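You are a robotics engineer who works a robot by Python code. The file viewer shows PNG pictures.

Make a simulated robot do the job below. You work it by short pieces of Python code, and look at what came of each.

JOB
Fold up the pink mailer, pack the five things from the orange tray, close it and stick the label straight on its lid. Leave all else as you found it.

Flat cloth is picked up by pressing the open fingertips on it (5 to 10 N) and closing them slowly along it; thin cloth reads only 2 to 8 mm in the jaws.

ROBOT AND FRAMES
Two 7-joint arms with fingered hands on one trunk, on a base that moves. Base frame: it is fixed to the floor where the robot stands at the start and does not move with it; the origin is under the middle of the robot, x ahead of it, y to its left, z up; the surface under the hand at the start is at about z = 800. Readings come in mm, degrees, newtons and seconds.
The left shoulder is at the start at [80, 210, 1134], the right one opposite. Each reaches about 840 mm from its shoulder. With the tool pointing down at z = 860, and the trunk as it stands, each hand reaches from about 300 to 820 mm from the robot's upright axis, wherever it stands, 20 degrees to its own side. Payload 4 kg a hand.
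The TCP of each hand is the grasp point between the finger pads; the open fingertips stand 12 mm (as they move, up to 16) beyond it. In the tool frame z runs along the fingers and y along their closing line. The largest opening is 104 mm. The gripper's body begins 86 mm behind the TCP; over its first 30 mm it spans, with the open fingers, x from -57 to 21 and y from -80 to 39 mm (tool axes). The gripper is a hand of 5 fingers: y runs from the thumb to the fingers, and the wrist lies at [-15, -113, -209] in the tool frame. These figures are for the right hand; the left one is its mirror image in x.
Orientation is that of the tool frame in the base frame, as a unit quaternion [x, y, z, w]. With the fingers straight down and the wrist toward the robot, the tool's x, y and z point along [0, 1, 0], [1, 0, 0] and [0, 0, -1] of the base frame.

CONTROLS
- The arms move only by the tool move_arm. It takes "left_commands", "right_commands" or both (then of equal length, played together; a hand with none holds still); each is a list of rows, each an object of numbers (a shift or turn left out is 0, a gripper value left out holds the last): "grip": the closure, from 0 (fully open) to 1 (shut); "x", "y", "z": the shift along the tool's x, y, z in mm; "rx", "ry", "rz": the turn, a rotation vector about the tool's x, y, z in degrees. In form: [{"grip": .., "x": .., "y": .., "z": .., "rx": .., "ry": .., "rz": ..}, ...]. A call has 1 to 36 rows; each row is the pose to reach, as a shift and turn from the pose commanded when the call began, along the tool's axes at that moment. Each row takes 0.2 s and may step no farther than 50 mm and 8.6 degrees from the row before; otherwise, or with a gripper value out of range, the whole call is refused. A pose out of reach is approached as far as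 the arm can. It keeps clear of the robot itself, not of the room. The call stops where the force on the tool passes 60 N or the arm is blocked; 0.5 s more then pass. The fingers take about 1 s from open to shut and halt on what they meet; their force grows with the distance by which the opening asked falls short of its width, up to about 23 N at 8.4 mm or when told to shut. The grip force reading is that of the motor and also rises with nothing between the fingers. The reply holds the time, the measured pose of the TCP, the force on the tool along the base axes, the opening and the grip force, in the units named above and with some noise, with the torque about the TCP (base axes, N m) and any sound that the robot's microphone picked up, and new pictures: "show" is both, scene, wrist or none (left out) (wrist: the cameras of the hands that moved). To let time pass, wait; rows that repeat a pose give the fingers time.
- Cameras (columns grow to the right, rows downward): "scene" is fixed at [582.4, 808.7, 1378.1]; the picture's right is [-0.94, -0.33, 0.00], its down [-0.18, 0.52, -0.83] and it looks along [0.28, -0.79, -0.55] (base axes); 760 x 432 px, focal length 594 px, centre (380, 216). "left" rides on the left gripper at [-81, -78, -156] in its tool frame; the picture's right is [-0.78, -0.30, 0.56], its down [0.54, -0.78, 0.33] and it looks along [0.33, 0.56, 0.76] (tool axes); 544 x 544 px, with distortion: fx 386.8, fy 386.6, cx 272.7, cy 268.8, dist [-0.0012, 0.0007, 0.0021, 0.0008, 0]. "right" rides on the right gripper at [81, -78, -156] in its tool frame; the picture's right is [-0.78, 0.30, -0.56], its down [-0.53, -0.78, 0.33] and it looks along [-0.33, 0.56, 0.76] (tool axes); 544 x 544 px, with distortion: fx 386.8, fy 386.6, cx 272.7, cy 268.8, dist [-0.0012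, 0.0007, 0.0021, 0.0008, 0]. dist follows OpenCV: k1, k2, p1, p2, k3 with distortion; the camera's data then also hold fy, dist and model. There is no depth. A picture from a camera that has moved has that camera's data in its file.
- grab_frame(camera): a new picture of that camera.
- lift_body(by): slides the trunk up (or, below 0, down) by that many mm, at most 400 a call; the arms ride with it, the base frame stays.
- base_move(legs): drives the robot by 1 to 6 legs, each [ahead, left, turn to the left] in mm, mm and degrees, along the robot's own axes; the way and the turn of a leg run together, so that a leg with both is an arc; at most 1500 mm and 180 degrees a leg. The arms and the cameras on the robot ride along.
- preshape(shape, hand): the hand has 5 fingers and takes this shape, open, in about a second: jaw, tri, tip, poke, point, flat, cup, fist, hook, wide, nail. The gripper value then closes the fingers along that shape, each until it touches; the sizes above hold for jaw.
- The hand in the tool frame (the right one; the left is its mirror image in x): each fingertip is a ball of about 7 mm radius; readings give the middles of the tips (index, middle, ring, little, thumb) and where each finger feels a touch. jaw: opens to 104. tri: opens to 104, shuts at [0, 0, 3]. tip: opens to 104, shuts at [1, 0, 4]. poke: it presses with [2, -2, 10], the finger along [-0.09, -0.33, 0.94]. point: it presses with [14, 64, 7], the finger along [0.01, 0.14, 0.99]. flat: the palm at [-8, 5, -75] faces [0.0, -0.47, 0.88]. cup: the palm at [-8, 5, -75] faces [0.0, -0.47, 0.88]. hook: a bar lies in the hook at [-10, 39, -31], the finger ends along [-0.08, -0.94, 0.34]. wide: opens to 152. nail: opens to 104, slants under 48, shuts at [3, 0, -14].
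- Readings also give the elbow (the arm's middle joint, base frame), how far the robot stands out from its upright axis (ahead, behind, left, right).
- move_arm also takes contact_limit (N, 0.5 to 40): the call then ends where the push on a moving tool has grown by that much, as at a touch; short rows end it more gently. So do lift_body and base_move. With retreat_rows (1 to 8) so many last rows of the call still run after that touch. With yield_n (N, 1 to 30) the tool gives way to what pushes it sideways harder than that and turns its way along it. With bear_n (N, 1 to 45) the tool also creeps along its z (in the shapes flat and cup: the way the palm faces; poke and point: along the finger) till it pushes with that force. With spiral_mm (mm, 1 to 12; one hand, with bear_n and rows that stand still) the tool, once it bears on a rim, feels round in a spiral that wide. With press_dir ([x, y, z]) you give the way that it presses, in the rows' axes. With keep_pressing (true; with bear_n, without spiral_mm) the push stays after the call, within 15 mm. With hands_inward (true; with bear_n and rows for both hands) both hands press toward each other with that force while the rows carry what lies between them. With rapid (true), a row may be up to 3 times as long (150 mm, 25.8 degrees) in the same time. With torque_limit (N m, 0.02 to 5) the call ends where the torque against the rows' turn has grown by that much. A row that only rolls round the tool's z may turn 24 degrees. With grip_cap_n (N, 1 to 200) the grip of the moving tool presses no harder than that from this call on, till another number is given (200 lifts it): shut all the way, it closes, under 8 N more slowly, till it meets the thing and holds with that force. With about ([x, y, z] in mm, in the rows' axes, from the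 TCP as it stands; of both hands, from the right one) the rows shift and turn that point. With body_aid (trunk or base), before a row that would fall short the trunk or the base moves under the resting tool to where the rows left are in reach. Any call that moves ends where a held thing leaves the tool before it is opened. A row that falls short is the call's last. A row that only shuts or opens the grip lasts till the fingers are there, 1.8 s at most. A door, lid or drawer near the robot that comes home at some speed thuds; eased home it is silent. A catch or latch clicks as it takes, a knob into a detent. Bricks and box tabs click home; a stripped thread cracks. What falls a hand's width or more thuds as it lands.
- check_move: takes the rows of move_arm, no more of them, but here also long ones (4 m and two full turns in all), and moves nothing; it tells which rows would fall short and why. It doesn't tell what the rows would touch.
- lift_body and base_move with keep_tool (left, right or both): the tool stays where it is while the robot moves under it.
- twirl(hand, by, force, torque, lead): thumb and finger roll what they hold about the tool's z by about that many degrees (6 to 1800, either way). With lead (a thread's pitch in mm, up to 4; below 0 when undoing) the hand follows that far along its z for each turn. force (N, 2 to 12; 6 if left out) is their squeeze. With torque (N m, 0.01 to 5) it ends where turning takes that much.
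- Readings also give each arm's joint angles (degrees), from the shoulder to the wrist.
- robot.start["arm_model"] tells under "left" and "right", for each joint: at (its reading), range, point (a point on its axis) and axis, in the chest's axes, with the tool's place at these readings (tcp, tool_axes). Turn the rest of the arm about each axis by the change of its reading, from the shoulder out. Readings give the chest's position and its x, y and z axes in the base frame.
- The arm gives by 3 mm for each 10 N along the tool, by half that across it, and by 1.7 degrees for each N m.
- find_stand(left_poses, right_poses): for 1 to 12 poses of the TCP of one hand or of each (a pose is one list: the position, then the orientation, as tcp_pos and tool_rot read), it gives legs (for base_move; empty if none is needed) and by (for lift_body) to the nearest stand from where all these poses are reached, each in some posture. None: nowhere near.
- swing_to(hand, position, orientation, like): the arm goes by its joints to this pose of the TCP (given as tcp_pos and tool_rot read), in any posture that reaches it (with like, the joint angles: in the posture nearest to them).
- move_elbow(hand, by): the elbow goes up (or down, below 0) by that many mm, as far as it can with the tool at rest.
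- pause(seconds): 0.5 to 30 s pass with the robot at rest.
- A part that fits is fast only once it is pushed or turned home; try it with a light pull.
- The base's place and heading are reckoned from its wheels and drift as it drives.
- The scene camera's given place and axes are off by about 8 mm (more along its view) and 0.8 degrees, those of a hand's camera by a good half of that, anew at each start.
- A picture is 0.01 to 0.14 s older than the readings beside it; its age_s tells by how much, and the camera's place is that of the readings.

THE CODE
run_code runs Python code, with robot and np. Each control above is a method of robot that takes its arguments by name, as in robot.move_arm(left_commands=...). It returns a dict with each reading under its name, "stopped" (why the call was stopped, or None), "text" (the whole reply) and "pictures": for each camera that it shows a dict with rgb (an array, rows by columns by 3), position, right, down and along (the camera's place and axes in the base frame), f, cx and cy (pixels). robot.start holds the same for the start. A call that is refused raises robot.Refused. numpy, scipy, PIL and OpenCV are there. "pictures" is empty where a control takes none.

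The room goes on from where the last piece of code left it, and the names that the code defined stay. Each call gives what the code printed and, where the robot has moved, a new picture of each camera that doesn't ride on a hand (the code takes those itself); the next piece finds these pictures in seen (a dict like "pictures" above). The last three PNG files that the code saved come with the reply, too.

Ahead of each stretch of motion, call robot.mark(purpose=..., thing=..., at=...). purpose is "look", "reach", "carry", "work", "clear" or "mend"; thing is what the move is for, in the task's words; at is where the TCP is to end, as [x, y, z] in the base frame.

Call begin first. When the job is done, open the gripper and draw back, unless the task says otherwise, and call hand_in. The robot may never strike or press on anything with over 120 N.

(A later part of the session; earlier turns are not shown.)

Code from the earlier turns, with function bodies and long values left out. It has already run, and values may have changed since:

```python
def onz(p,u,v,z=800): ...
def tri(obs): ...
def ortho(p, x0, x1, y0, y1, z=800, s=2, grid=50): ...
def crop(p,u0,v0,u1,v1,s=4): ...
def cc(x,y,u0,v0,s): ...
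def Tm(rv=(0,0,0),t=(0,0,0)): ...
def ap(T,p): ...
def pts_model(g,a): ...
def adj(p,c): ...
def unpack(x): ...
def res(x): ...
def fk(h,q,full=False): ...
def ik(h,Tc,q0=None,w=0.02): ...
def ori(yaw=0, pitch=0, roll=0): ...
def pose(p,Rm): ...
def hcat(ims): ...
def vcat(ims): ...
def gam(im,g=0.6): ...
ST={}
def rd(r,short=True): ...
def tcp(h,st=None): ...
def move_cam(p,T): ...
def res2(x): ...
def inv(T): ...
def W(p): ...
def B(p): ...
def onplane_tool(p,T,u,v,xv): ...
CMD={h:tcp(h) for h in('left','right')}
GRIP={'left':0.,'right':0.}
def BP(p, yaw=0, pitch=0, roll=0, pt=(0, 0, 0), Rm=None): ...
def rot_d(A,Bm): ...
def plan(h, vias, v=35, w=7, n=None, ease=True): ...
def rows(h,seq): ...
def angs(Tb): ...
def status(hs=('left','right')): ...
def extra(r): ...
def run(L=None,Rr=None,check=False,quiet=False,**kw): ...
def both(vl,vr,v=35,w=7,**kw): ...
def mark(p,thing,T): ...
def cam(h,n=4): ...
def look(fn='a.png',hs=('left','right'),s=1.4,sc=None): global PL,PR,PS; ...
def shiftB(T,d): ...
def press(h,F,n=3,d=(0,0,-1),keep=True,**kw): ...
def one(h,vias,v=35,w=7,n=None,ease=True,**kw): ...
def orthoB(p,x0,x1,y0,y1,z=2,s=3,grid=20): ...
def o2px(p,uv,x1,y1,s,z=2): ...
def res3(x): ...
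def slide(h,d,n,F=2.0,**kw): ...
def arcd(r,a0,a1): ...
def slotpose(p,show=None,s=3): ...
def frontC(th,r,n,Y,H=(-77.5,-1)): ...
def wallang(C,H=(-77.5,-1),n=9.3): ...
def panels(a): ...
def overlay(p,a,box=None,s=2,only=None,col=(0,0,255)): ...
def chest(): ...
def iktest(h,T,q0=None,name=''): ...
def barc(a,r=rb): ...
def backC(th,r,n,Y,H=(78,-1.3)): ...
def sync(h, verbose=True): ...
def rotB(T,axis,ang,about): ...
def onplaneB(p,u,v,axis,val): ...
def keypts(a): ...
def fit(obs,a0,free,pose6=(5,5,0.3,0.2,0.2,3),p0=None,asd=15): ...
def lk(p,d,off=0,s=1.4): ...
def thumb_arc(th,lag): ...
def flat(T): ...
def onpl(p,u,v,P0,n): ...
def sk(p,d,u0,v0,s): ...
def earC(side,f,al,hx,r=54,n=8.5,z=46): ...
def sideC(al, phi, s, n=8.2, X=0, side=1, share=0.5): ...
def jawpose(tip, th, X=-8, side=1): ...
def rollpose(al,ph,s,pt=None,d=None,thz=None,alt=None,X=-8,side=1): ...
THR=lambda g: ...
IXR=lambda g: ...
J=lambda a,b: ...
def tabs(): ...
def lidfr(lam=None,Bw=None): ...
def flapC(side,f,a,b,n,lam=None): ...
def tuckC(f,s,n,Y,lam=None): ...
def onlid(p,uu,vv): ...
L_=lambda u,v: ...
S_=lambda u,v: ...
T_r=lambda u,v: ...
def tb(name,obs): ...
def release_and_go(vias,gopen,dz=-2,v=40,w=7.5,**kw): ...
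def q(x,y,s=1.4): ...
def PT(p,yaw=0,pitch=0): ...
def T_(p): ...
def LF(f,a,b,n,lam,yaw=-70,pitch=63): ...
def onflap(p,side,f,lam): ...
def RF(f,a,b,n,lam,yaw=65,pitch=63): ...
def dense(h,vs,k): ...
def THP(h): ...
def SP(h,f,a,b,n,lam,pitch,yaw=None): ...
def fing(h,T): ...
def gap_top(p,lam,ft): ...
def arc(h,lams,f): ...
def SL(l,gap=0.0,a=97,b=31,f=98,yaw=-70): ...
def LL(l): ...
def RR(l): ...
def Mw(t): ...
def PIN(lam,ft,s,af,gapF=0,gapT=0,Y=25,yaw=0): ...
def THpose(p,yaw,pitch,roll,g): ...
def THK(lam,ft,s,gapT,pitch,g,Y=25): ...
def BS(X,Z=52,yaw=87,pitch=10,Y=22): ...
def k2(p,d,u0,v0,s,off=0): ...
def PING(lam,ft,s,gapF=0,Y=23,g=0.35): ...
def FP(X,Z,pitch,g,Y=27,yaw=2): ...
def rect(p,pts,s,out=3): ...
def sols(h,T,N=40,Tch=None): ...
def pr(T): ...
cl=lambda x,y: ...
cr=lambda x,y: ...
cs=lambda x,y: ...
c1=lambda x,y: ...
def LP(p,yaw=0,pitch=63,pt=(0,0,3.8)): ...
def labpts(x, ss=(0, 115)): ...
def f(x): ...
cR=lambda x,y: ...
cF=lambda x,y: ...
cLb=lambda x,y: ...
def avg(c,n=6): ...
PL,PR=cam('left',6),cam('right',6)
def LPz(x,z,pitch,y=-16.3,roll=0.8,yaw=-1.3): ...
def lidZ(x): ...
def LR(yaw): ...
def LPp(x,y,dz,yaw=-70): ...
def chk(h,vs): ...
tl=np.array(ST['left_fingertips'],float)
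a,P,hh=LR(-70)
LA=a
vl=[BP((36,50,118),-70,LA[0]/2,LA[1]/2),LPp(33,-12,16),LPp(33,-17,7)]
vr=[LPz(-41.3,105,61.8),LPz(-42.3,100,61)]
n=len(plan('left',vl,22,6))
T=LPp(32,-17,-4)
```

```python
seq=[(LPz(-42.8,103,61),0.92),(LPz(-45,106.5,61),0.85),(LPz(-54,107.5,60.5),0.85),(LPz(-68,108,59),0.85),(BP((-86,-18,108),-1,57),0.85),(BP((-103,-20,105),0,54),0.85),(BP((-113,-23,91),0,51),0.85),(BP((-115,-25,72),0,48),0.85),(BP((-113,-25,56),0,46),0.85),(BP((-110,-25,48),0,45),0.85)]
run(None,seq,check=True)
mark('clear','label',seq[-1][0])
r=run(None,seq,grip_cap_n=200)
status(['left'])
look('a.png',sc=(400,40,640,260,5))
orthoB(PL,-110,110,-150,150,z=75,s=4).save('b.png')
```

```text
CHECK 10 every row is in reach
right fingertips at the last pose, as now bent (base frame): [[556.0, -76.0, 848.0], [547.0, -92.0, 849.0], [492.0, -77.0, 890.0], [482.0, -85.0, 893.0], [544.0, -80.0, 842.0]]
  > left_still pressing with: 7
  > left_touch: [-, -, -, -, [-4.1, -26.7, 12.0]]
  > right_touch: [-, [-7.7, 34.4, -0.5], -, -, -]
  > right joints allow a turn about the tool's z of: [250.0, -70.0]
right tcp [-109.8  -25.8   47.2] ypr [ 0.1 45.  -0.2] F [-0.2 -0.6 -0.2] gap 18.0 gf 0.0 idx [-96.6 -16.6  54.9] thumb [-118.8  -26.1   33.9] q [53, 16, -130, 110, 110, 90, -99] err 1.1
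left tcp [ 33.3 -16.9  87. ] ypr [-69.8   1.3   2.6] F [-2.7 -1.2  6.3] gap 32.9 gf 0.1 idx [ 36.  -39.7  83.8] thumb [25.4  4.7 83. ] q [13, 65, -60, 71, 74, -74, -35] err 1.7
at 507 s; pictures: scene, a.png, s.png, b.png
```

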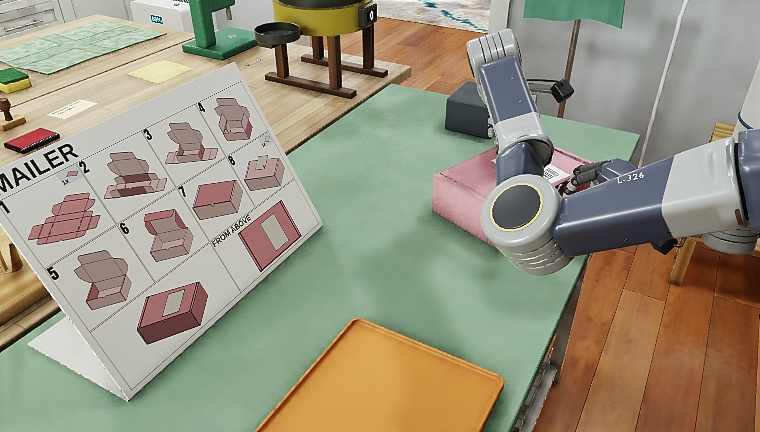

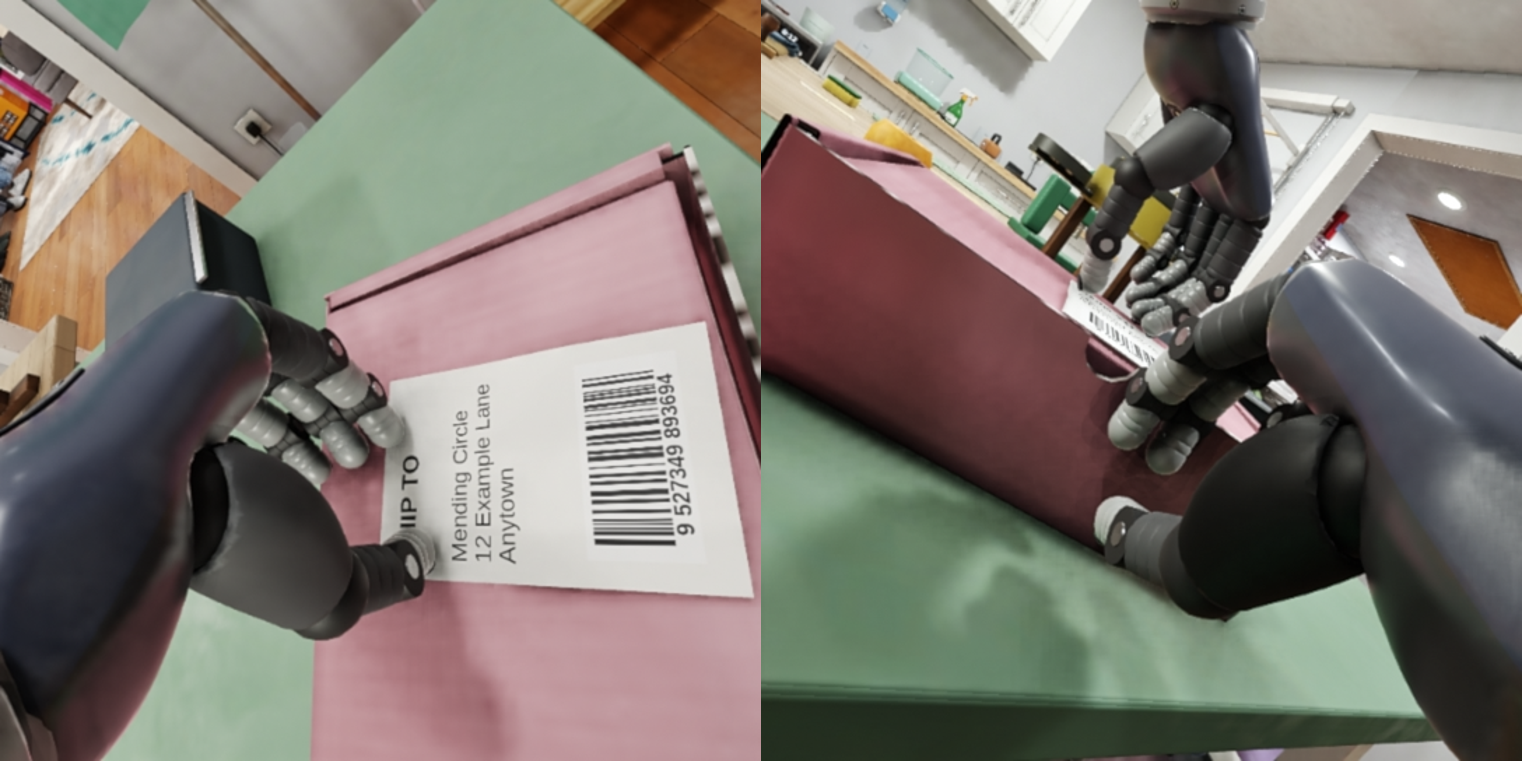

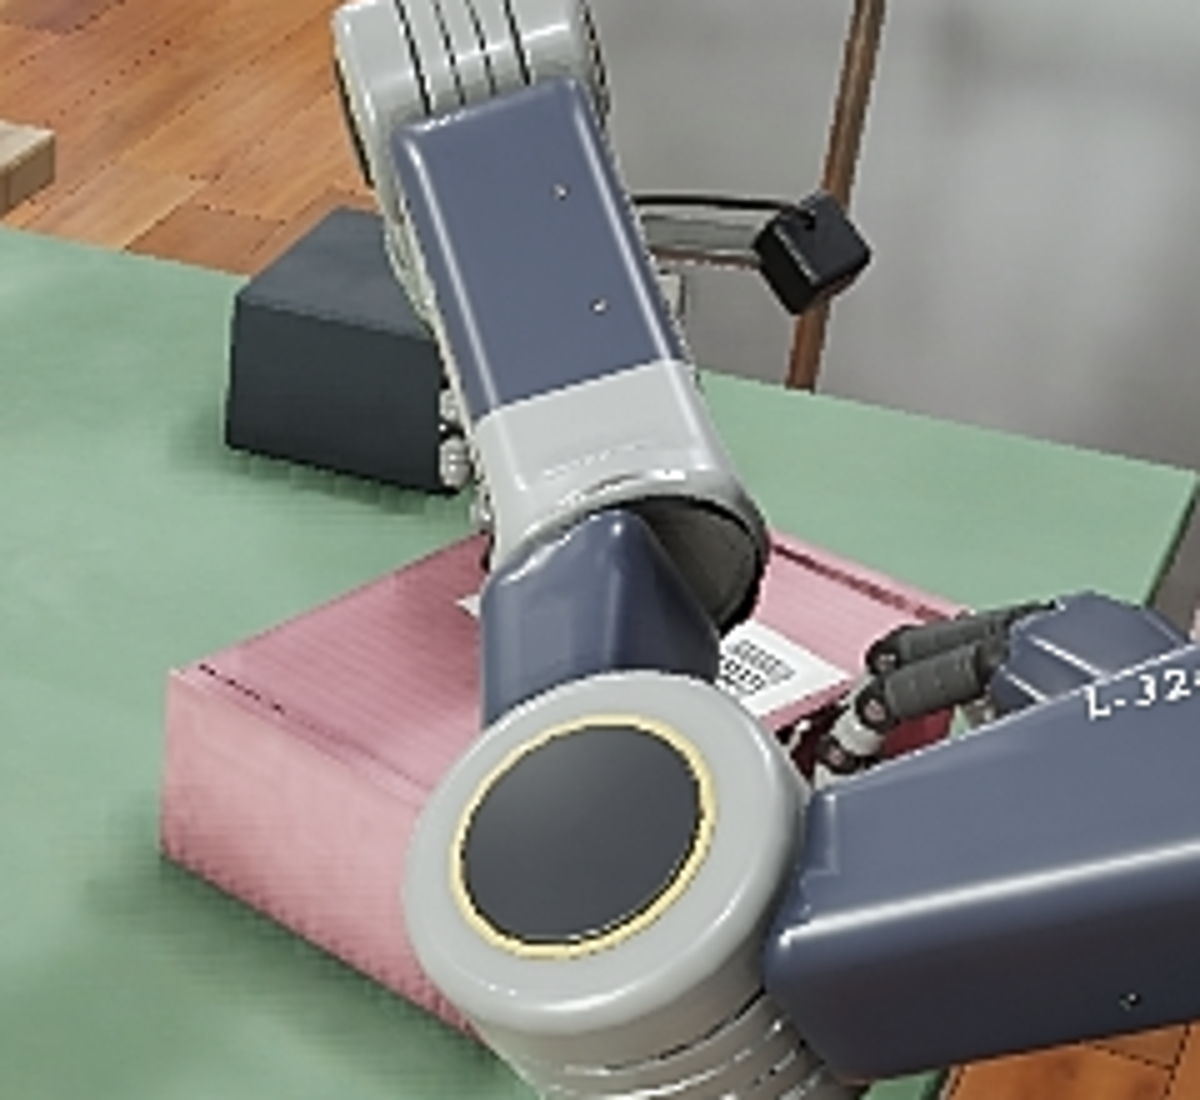

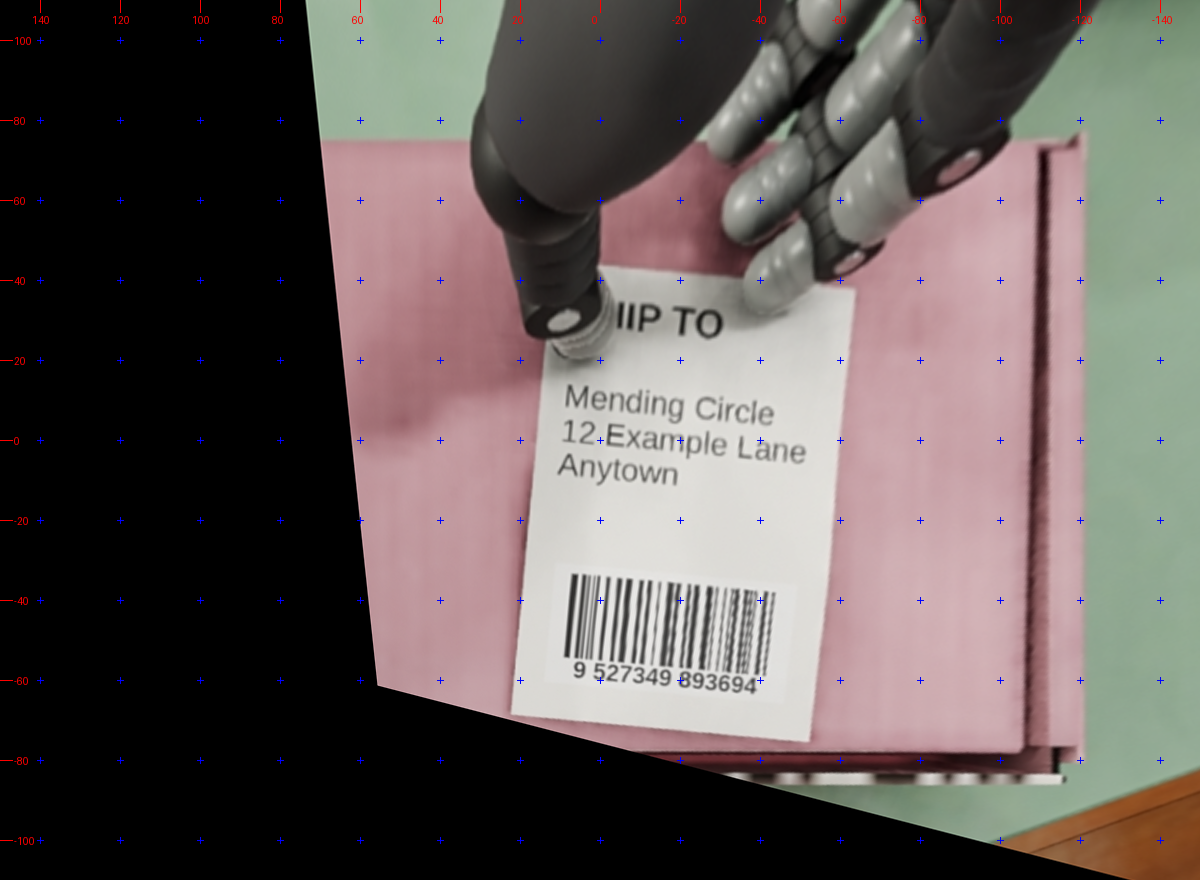

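```python
PL,PR=cam('left',8),cam('right',8)
crop(PL,250,200,544,450,5).save('a.png')
crop(PR,190,170,330,300,9).save('b.png')
print(ST['text'])
```

```text
Traceback (most recent call last):
  File "code246", line 4, in <module>
    print(ST['text'])
          ~~^^^^^^^^
KeyError: 'text'
at 507 s; pictures: a.png, b.png
```

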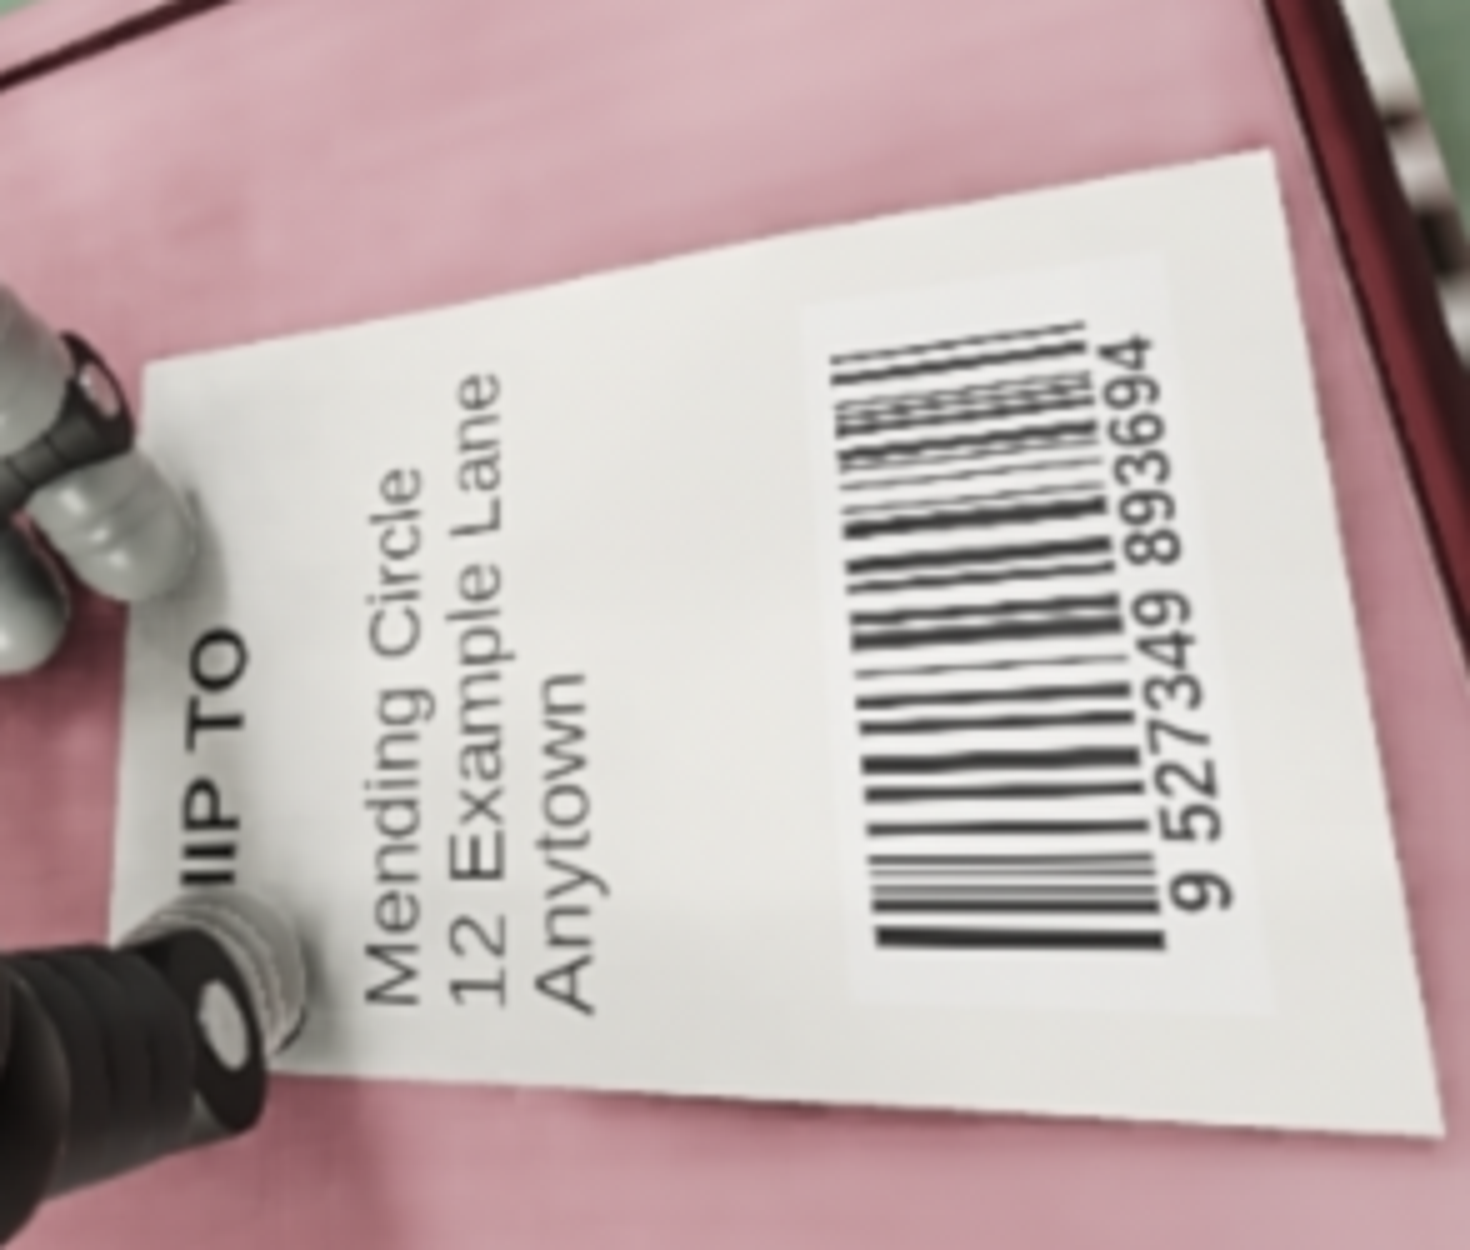

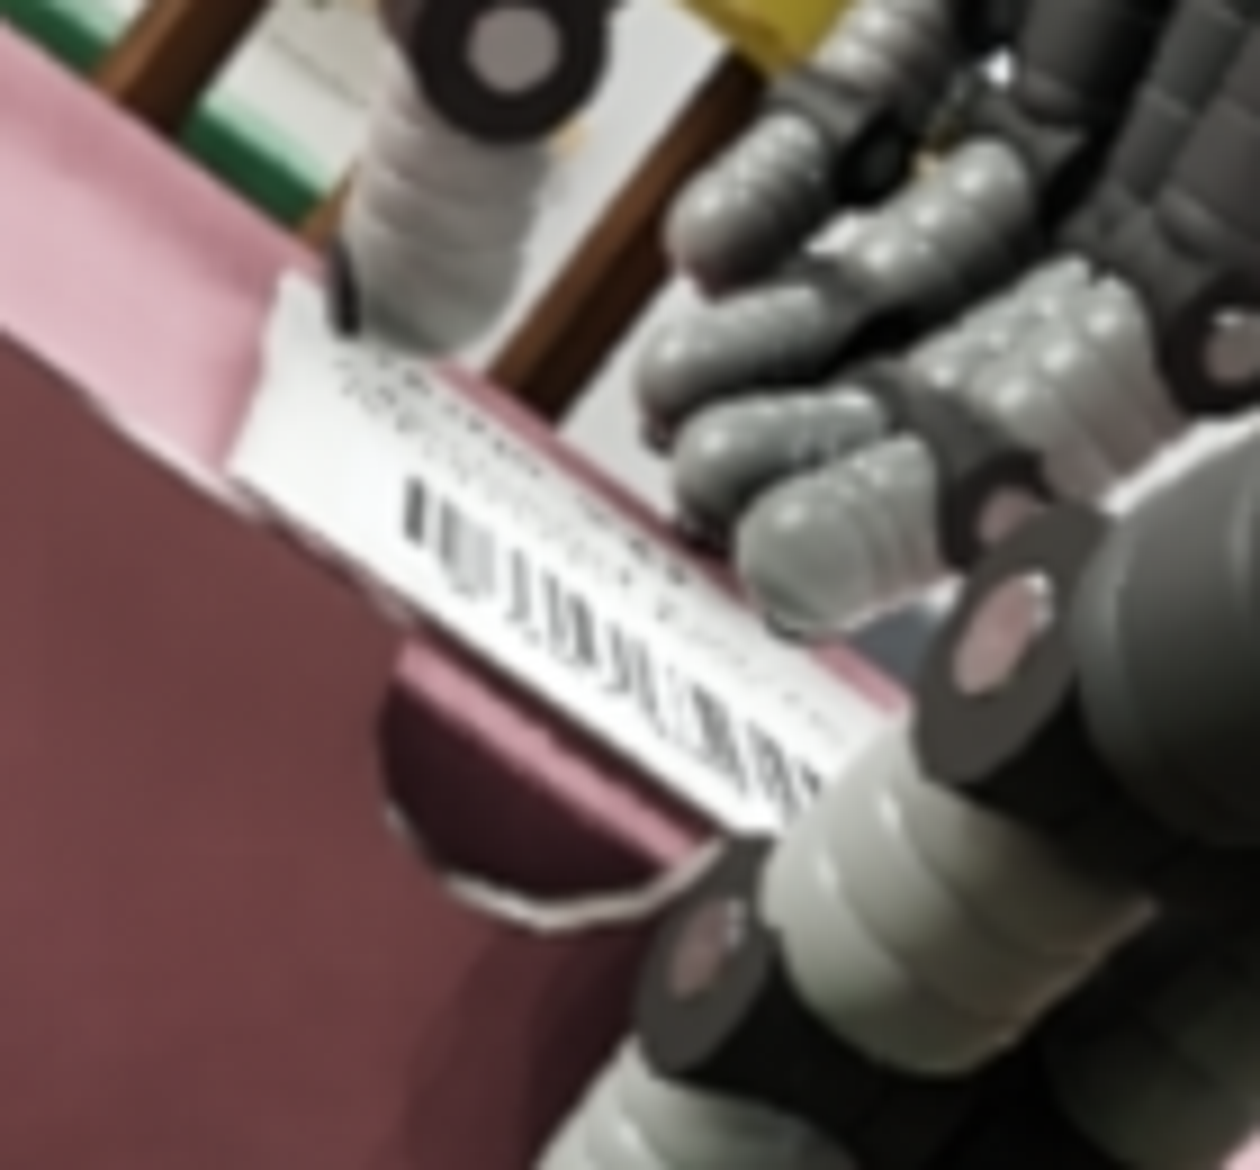

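```python
sync('left')
mark('mend','label',shiftB(CMD['left'],(4.5,2.8,0)))
r=slide('left',(4.5,2.8,0),3,F=4,keep_pressing=True)
look('a.png')
orthoB(PL,-110,110,-150,150,z=75,s=4).save('b.png')
```

```text
sync left cmd-measured [-0.7 -0.5 -4. ] 0.4 cmd-tracked [ 1.  -0.9 -4.2] 0.4
  > left_still pressing with: 4
  > left_touch: [-, -, -, -, [-1.6, -27.4, 11.9]]
  > right_touch: [-, [-7.9, 34.9, 0.0], -, -, -]
  > left joints allow a turn about the tool's z of: [70.0, -130.0]
left tcp [ 36.9 -14.1  87.5] ypr [-69.9   1.4   2.5] F [-1.7 -1.6  5.6] gap 29.9 gf 0.0 idx [ 39.7 -36.9  84.3] thumb [30.5  7.9 83.8] q [13, 65, -59, 70, 74, -74, -36] err 0.0
at 508 s; pictures: scene, a.png, b.png
```

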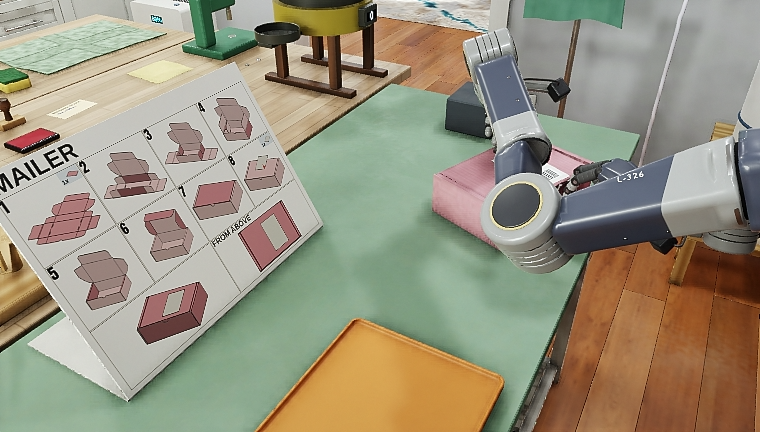

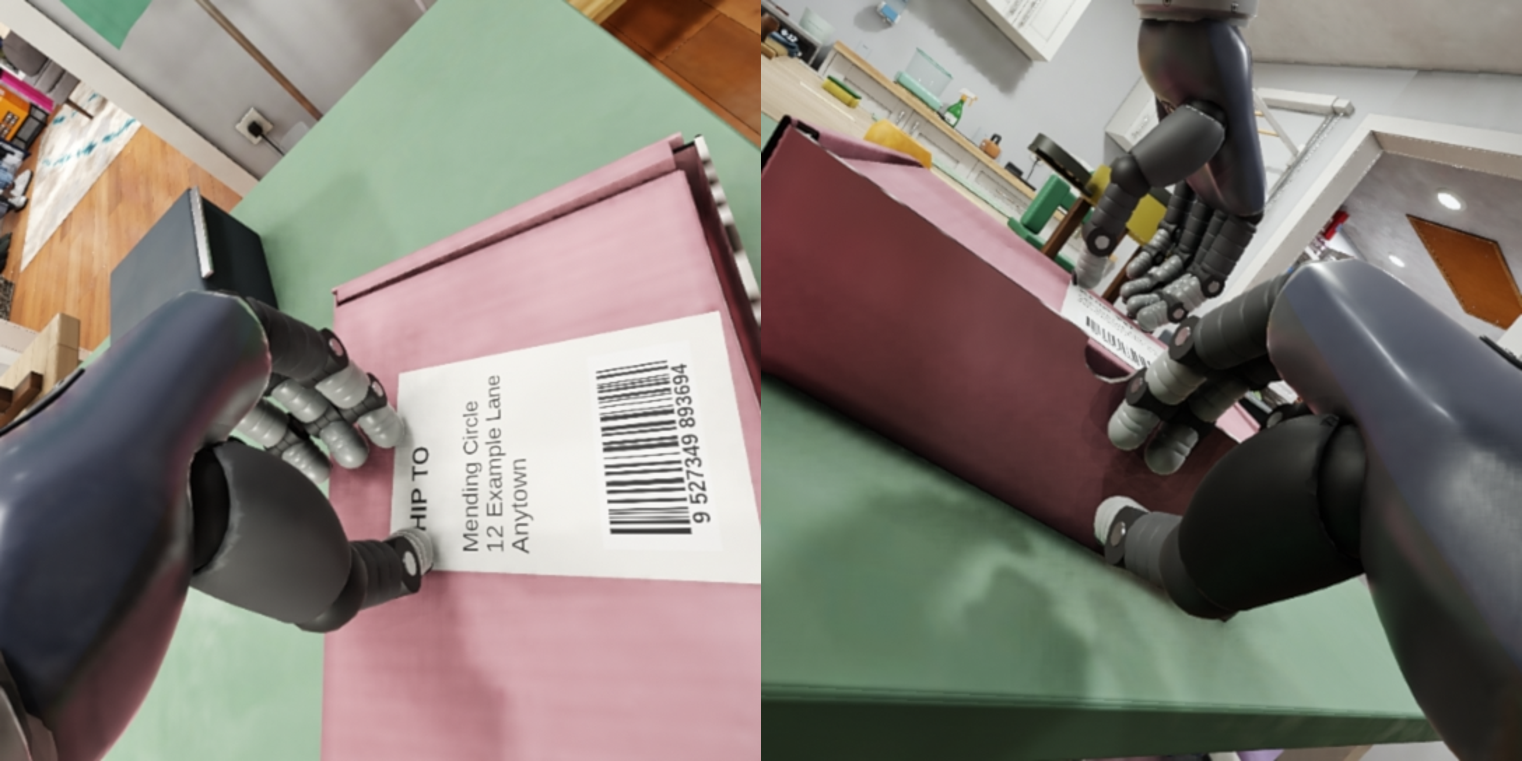

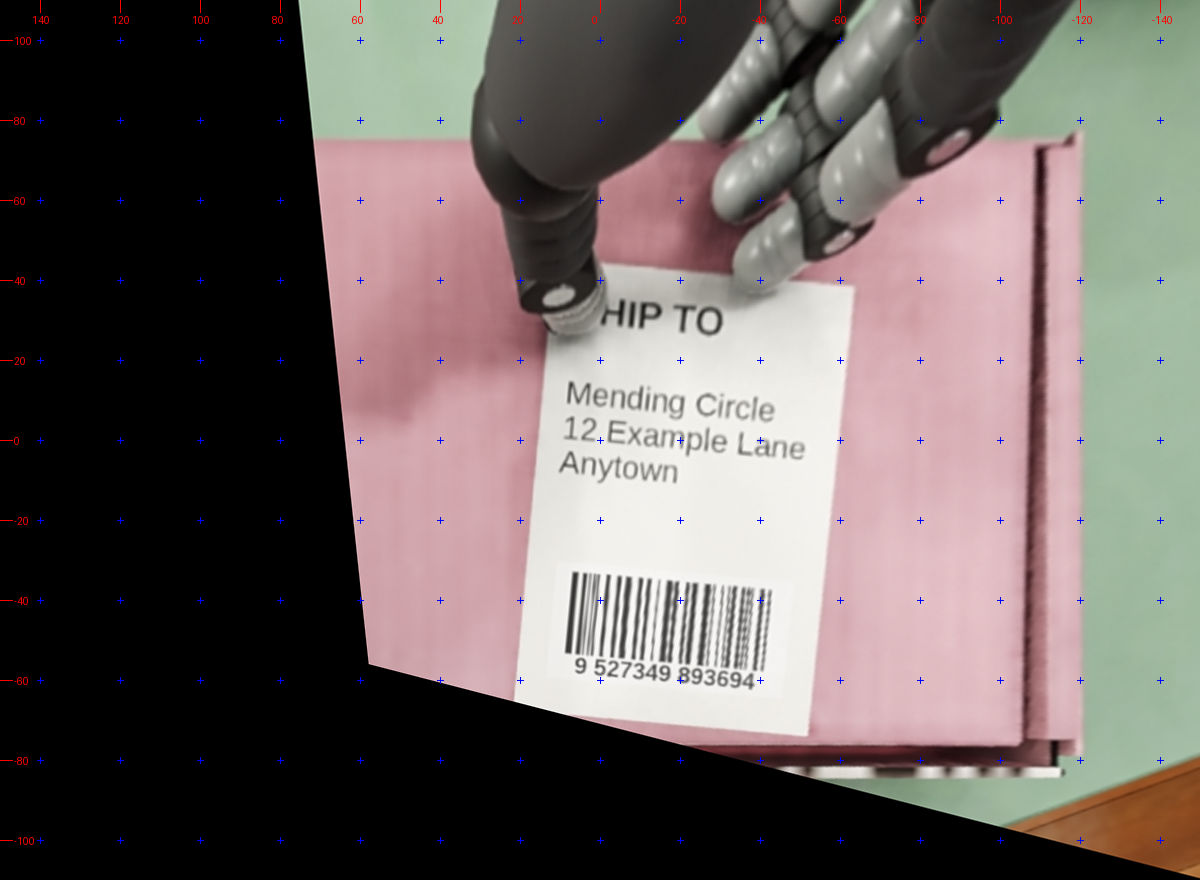

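```python
PL,PR=cam('left',8),cam('right',8)
crop(PL,250,200,544,450,5).save('a.png')
crop(PR,190,170,330,300,9).save('b.png')
print(r['text'])
```

```text
time: 508.5
left_tcp_pos: [680.1, -143.7, 888.1]
left_tool_rot: [0.996, -0.088, 0.021, 0.014]
left_force: [-2.3, -0.5, 5.6]
left_still pressing with: 4
left_ft_torque: [0.11, 0.01, 0.09]
left_finger_gap: 29.9
left_grasp_force: 0.0
left_shape: jaw
left_fingertips: [[-5.4, 22.3, 3.5], [11.1, 22.7, 3.8], [28.8, 23.0, 0.0], [42.9, 26.0, -11.9], [1.3, -22.9, 3.2]]
left_touch: [-, -, -, -, [-1.6, -27.4, 11.9]]
left_joint angles: [13.3, 65.1, -59.2, 69.6, 74.3, -73.8, -36.0]
left_elbow: [600.2, 235.2, 1000.0]
right_tcp_pos: [547.4, -80.3, 848.1]
right_tool_rot: [0.8, 0.462, 0.191, 0.332]
right_force: [-0.7, 0.0, 1.1]
right_ft_torque: [0.03, -0.06, -0.01]
right_finger_gap: 17.3
right_grasp_force: 0.0
right_shape: tri
right_fingertips: [[9.1, 14.8, 3.9], [-9.4, 15.6, 4.7], [-25.5, -7.0, -54.9], [-36.0, -8.1, -62.2], [-0.3, -15.8, 3.0]]
right_touch: [-, [-7.9, 34.9, 0.0], -, -, -]
right_joint angles: [53.0, 15.7, -129.6, 109.6, 110.2, 89.9, -99.5]
right_elbow: [192.7, -231.3, 849.0]
left joints allow a turn about the tool's z of: [70.0, -130.0]
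trunk travel left (down, up): [-509.0, 331.0]
robot x, y, heading: [181.5, 86.0, -20.9]
stands out: [611.0, 270.0, 365.0, 355.0]
chest position: [182.9, 86.5, 1135.7]
chest axes: [[0.9332, -0.3593, -0.0013], [0.3593, 0.9332, 0.0], [0.0012, -0.0005, 1.0]]
at 508 s; pictures: a.png, b.png
```

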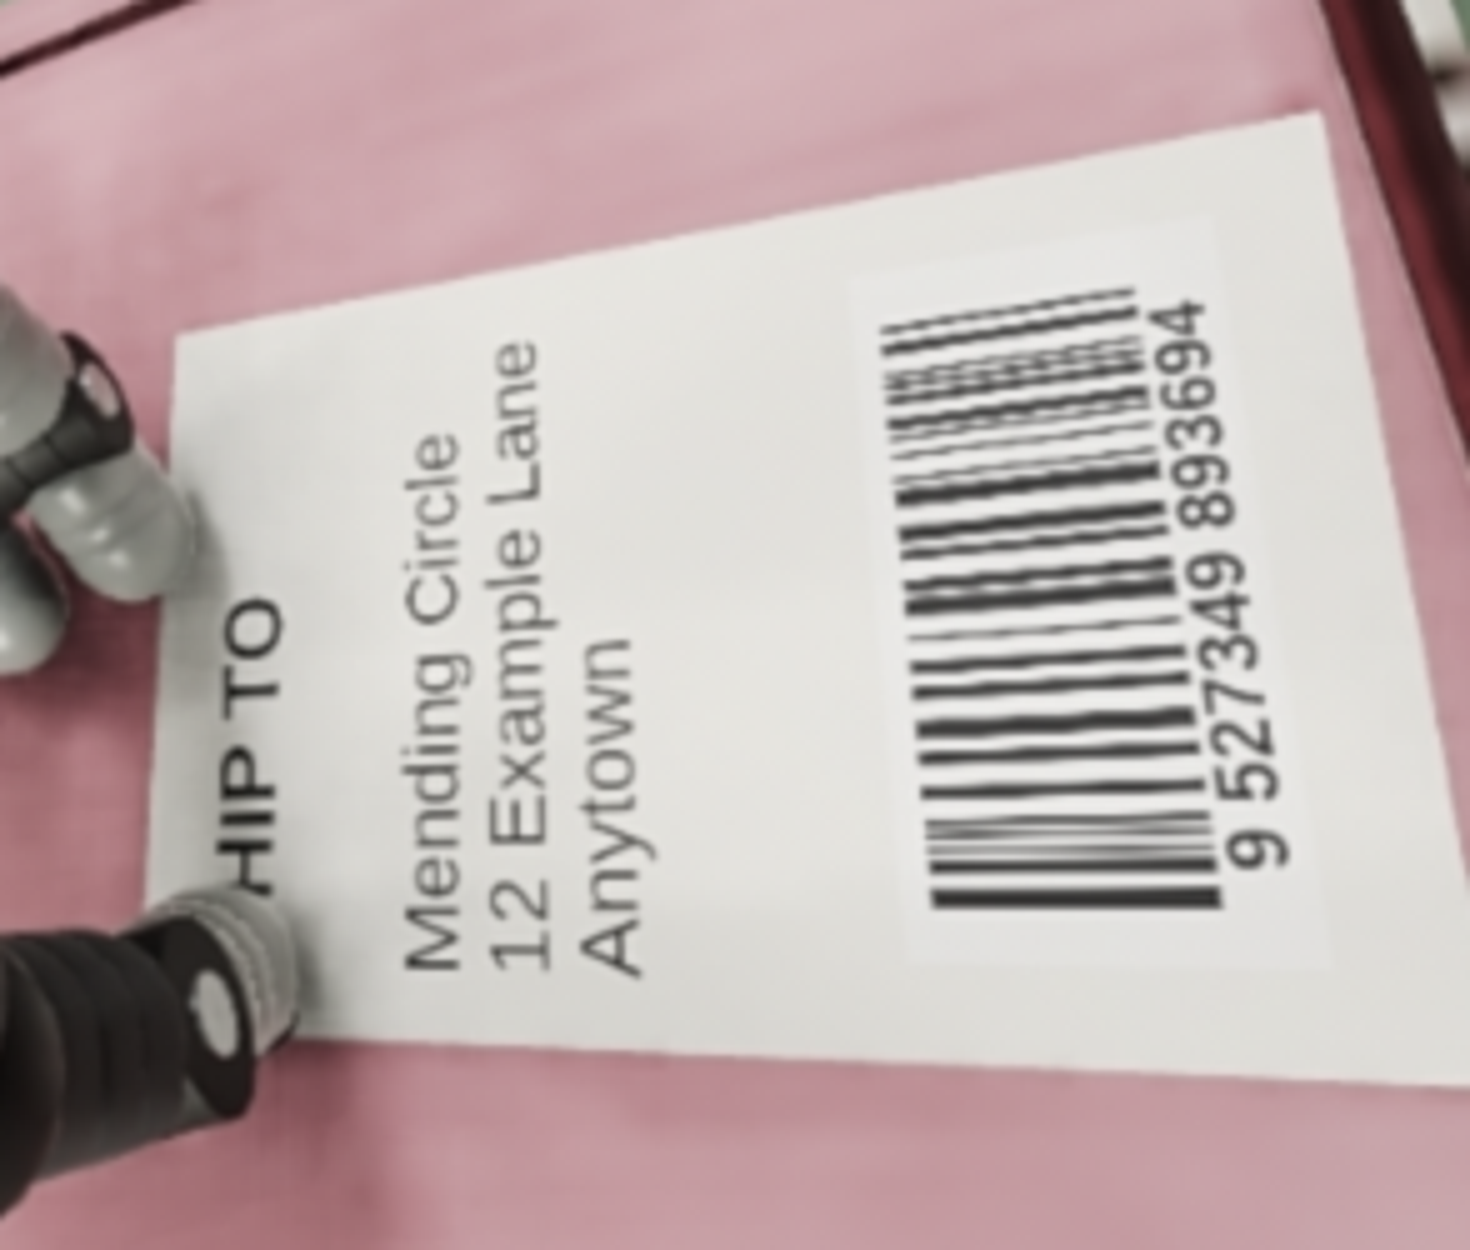

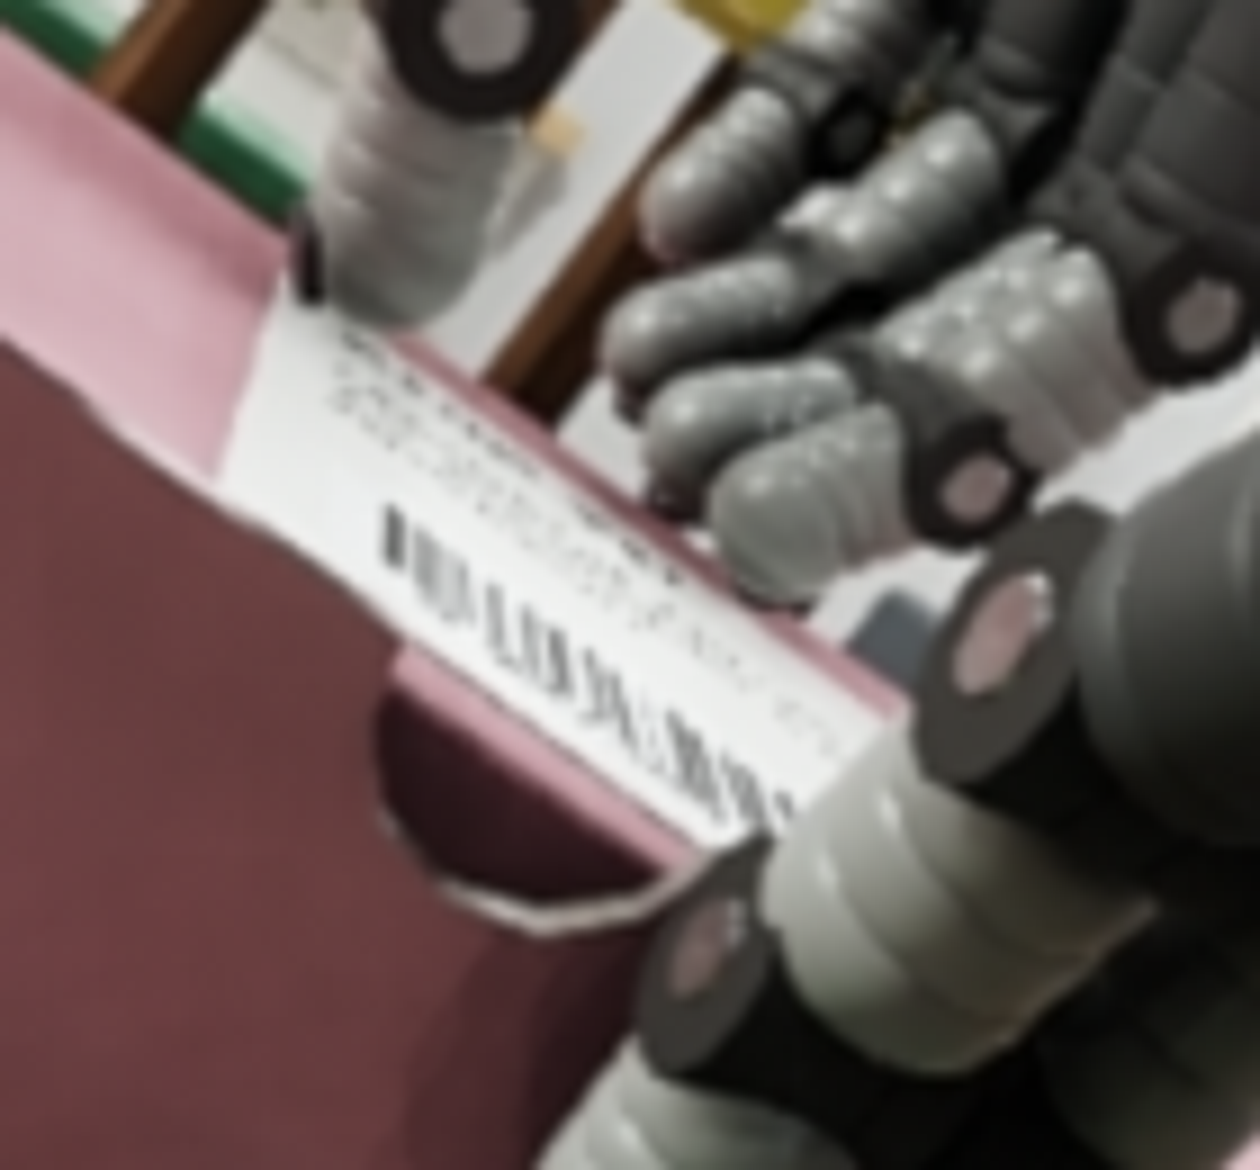

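```python
vs=[BP((-115,-24,72),0,45),BP((-106,-22,100),0,45),BP((-70,-17,106),0,45)]
run(None,plan('right',vs,24,7),check=True)
mark('mend','label',vs[-1])
r=one('right',vs,v=24)
r=rd(robot.preshape(shape='poke',hand='right')); GRIP['right']=0.0
print(r['text'])
status()
look('a.png',sc=(400,40,640,260,5))
orthoB(PL,-110,110,-150,150,z=75,s=4).save('b.png')
```

```text
CHECK 6 every row is in reach
right fingertips at the last pose, as now bent (base frame): [[602.0, -93.0, 914.0], [593.0, -108.0, 914.0], [535.0, -93.0, 940.0], [525.0, -100.0, 944.0], [578.0, -89.0, 892.0]]
  > left_still pressing with: 4
  > left_touch: [-, -, -, -, [-2.8, -26.5, 11.5]]
  > right joints allow a turn about the tool's z of: [260.0, -50.0]
right tcp [-69.1 -17.  105.1] ypr [ 0.2 44.9 -0.2] F [-0.1  0.5  0.1] gap 17.8 gf 0.1 idx [-55.9  -7.8 112.8] thumb [-78.2 -17.3  91.9] q [55, -1, -112, 114, 107, 71, -119] err 1.2
time: 511.8
left_tcp_pos: [681.0, -144.8, 887.5]
left_tool_rot: [0.996, -0.089, 0.021, 0.013]
left_force: [0.9, -1.0, 5.1]
left_still pressing with: 4
left_ft_torque: [0.13, -0.04, -0.06]
left_finger_gap: 32.5
left_grasp_force: 0.1
left_shape: jaw
left_fingertips: [[-5.4, 22.3, 3.5], [11.1, 22.7, 3.8], [28.8, 23.0, 0.0], [42.9, 26.0, -11.9], [-0.1, -23.7, 3.3]]
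left_touch: [-, -, -, -, [-4.8, -27.0, 12.3]]
left_joint angles: [13.3, 65.1, -59.1, 69.5, 74.3, -73.8, -36.2]
left_elbow: [600.2, 235.2, 1000.0]
right_tcp_pos: [586.7, -92.8, 905.8]
right_tool_rot: [0.8, 0.463, 0.192, 0.331]
right_force: [-0.3, -0.6, 0.2]
right_ft_torque: [-0.05, -0.01, 0.01]
right_finger_gap: 0.0
right_grasp_force: 0.0
right_shape: poke
right_fingertips: [[1.7, 4.9, 4.4], [-9.2, -3.6, -42.0], [-24.5, -6.6, -51.9], [-36.7, -8.5, -57.4], [9.5, 1.3, -38.4]]
right_joint angles: [54.8, -0.5, -111.7, 113.8, 107.4, 71.4, -118.7]
right_elbow: [161.6, -142.8, 833.5]
trunk travel left (down, up): [-509.0, 331.0]
robot x, y, heading: [181.5, 86.0, -20.9]
stands out: [612.0, 270.0, 365.0, 300.0]
chest position: [183.7, 86.4, 1132.7]
chest axes: [[0.9332, -0.3593, -0.0019], [0.3593, 0.9332, 0.0], [0.0018, -0.0007, 1.0]]
left tcp [ 38.3 -14.6  86.9] ypr [-70.1   1.3   2.5] F [ 1.3 -0.4  5.1] gap 32.5 gf 0.1 idx [ 41.  -37.4  83.7] thumb [30.3  7.7 83.1] q [13, 65, -59, 70, 74, -74, -36] err 1.5
right tcp [-69.4 -16.9 105.2] ypr [ 0.3 45.   0. ] F [ 0.  -0.7  0.2] gap 0.0 gf 0.0 idx [-62.8 -15.2 105.6] thumb [-95.7  -7.5 133.3] q [55, 0, -112, 114, 107, 71, -119] err 1.0
at 512 s; pictures: scene, a.png, s.png, b.png
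```

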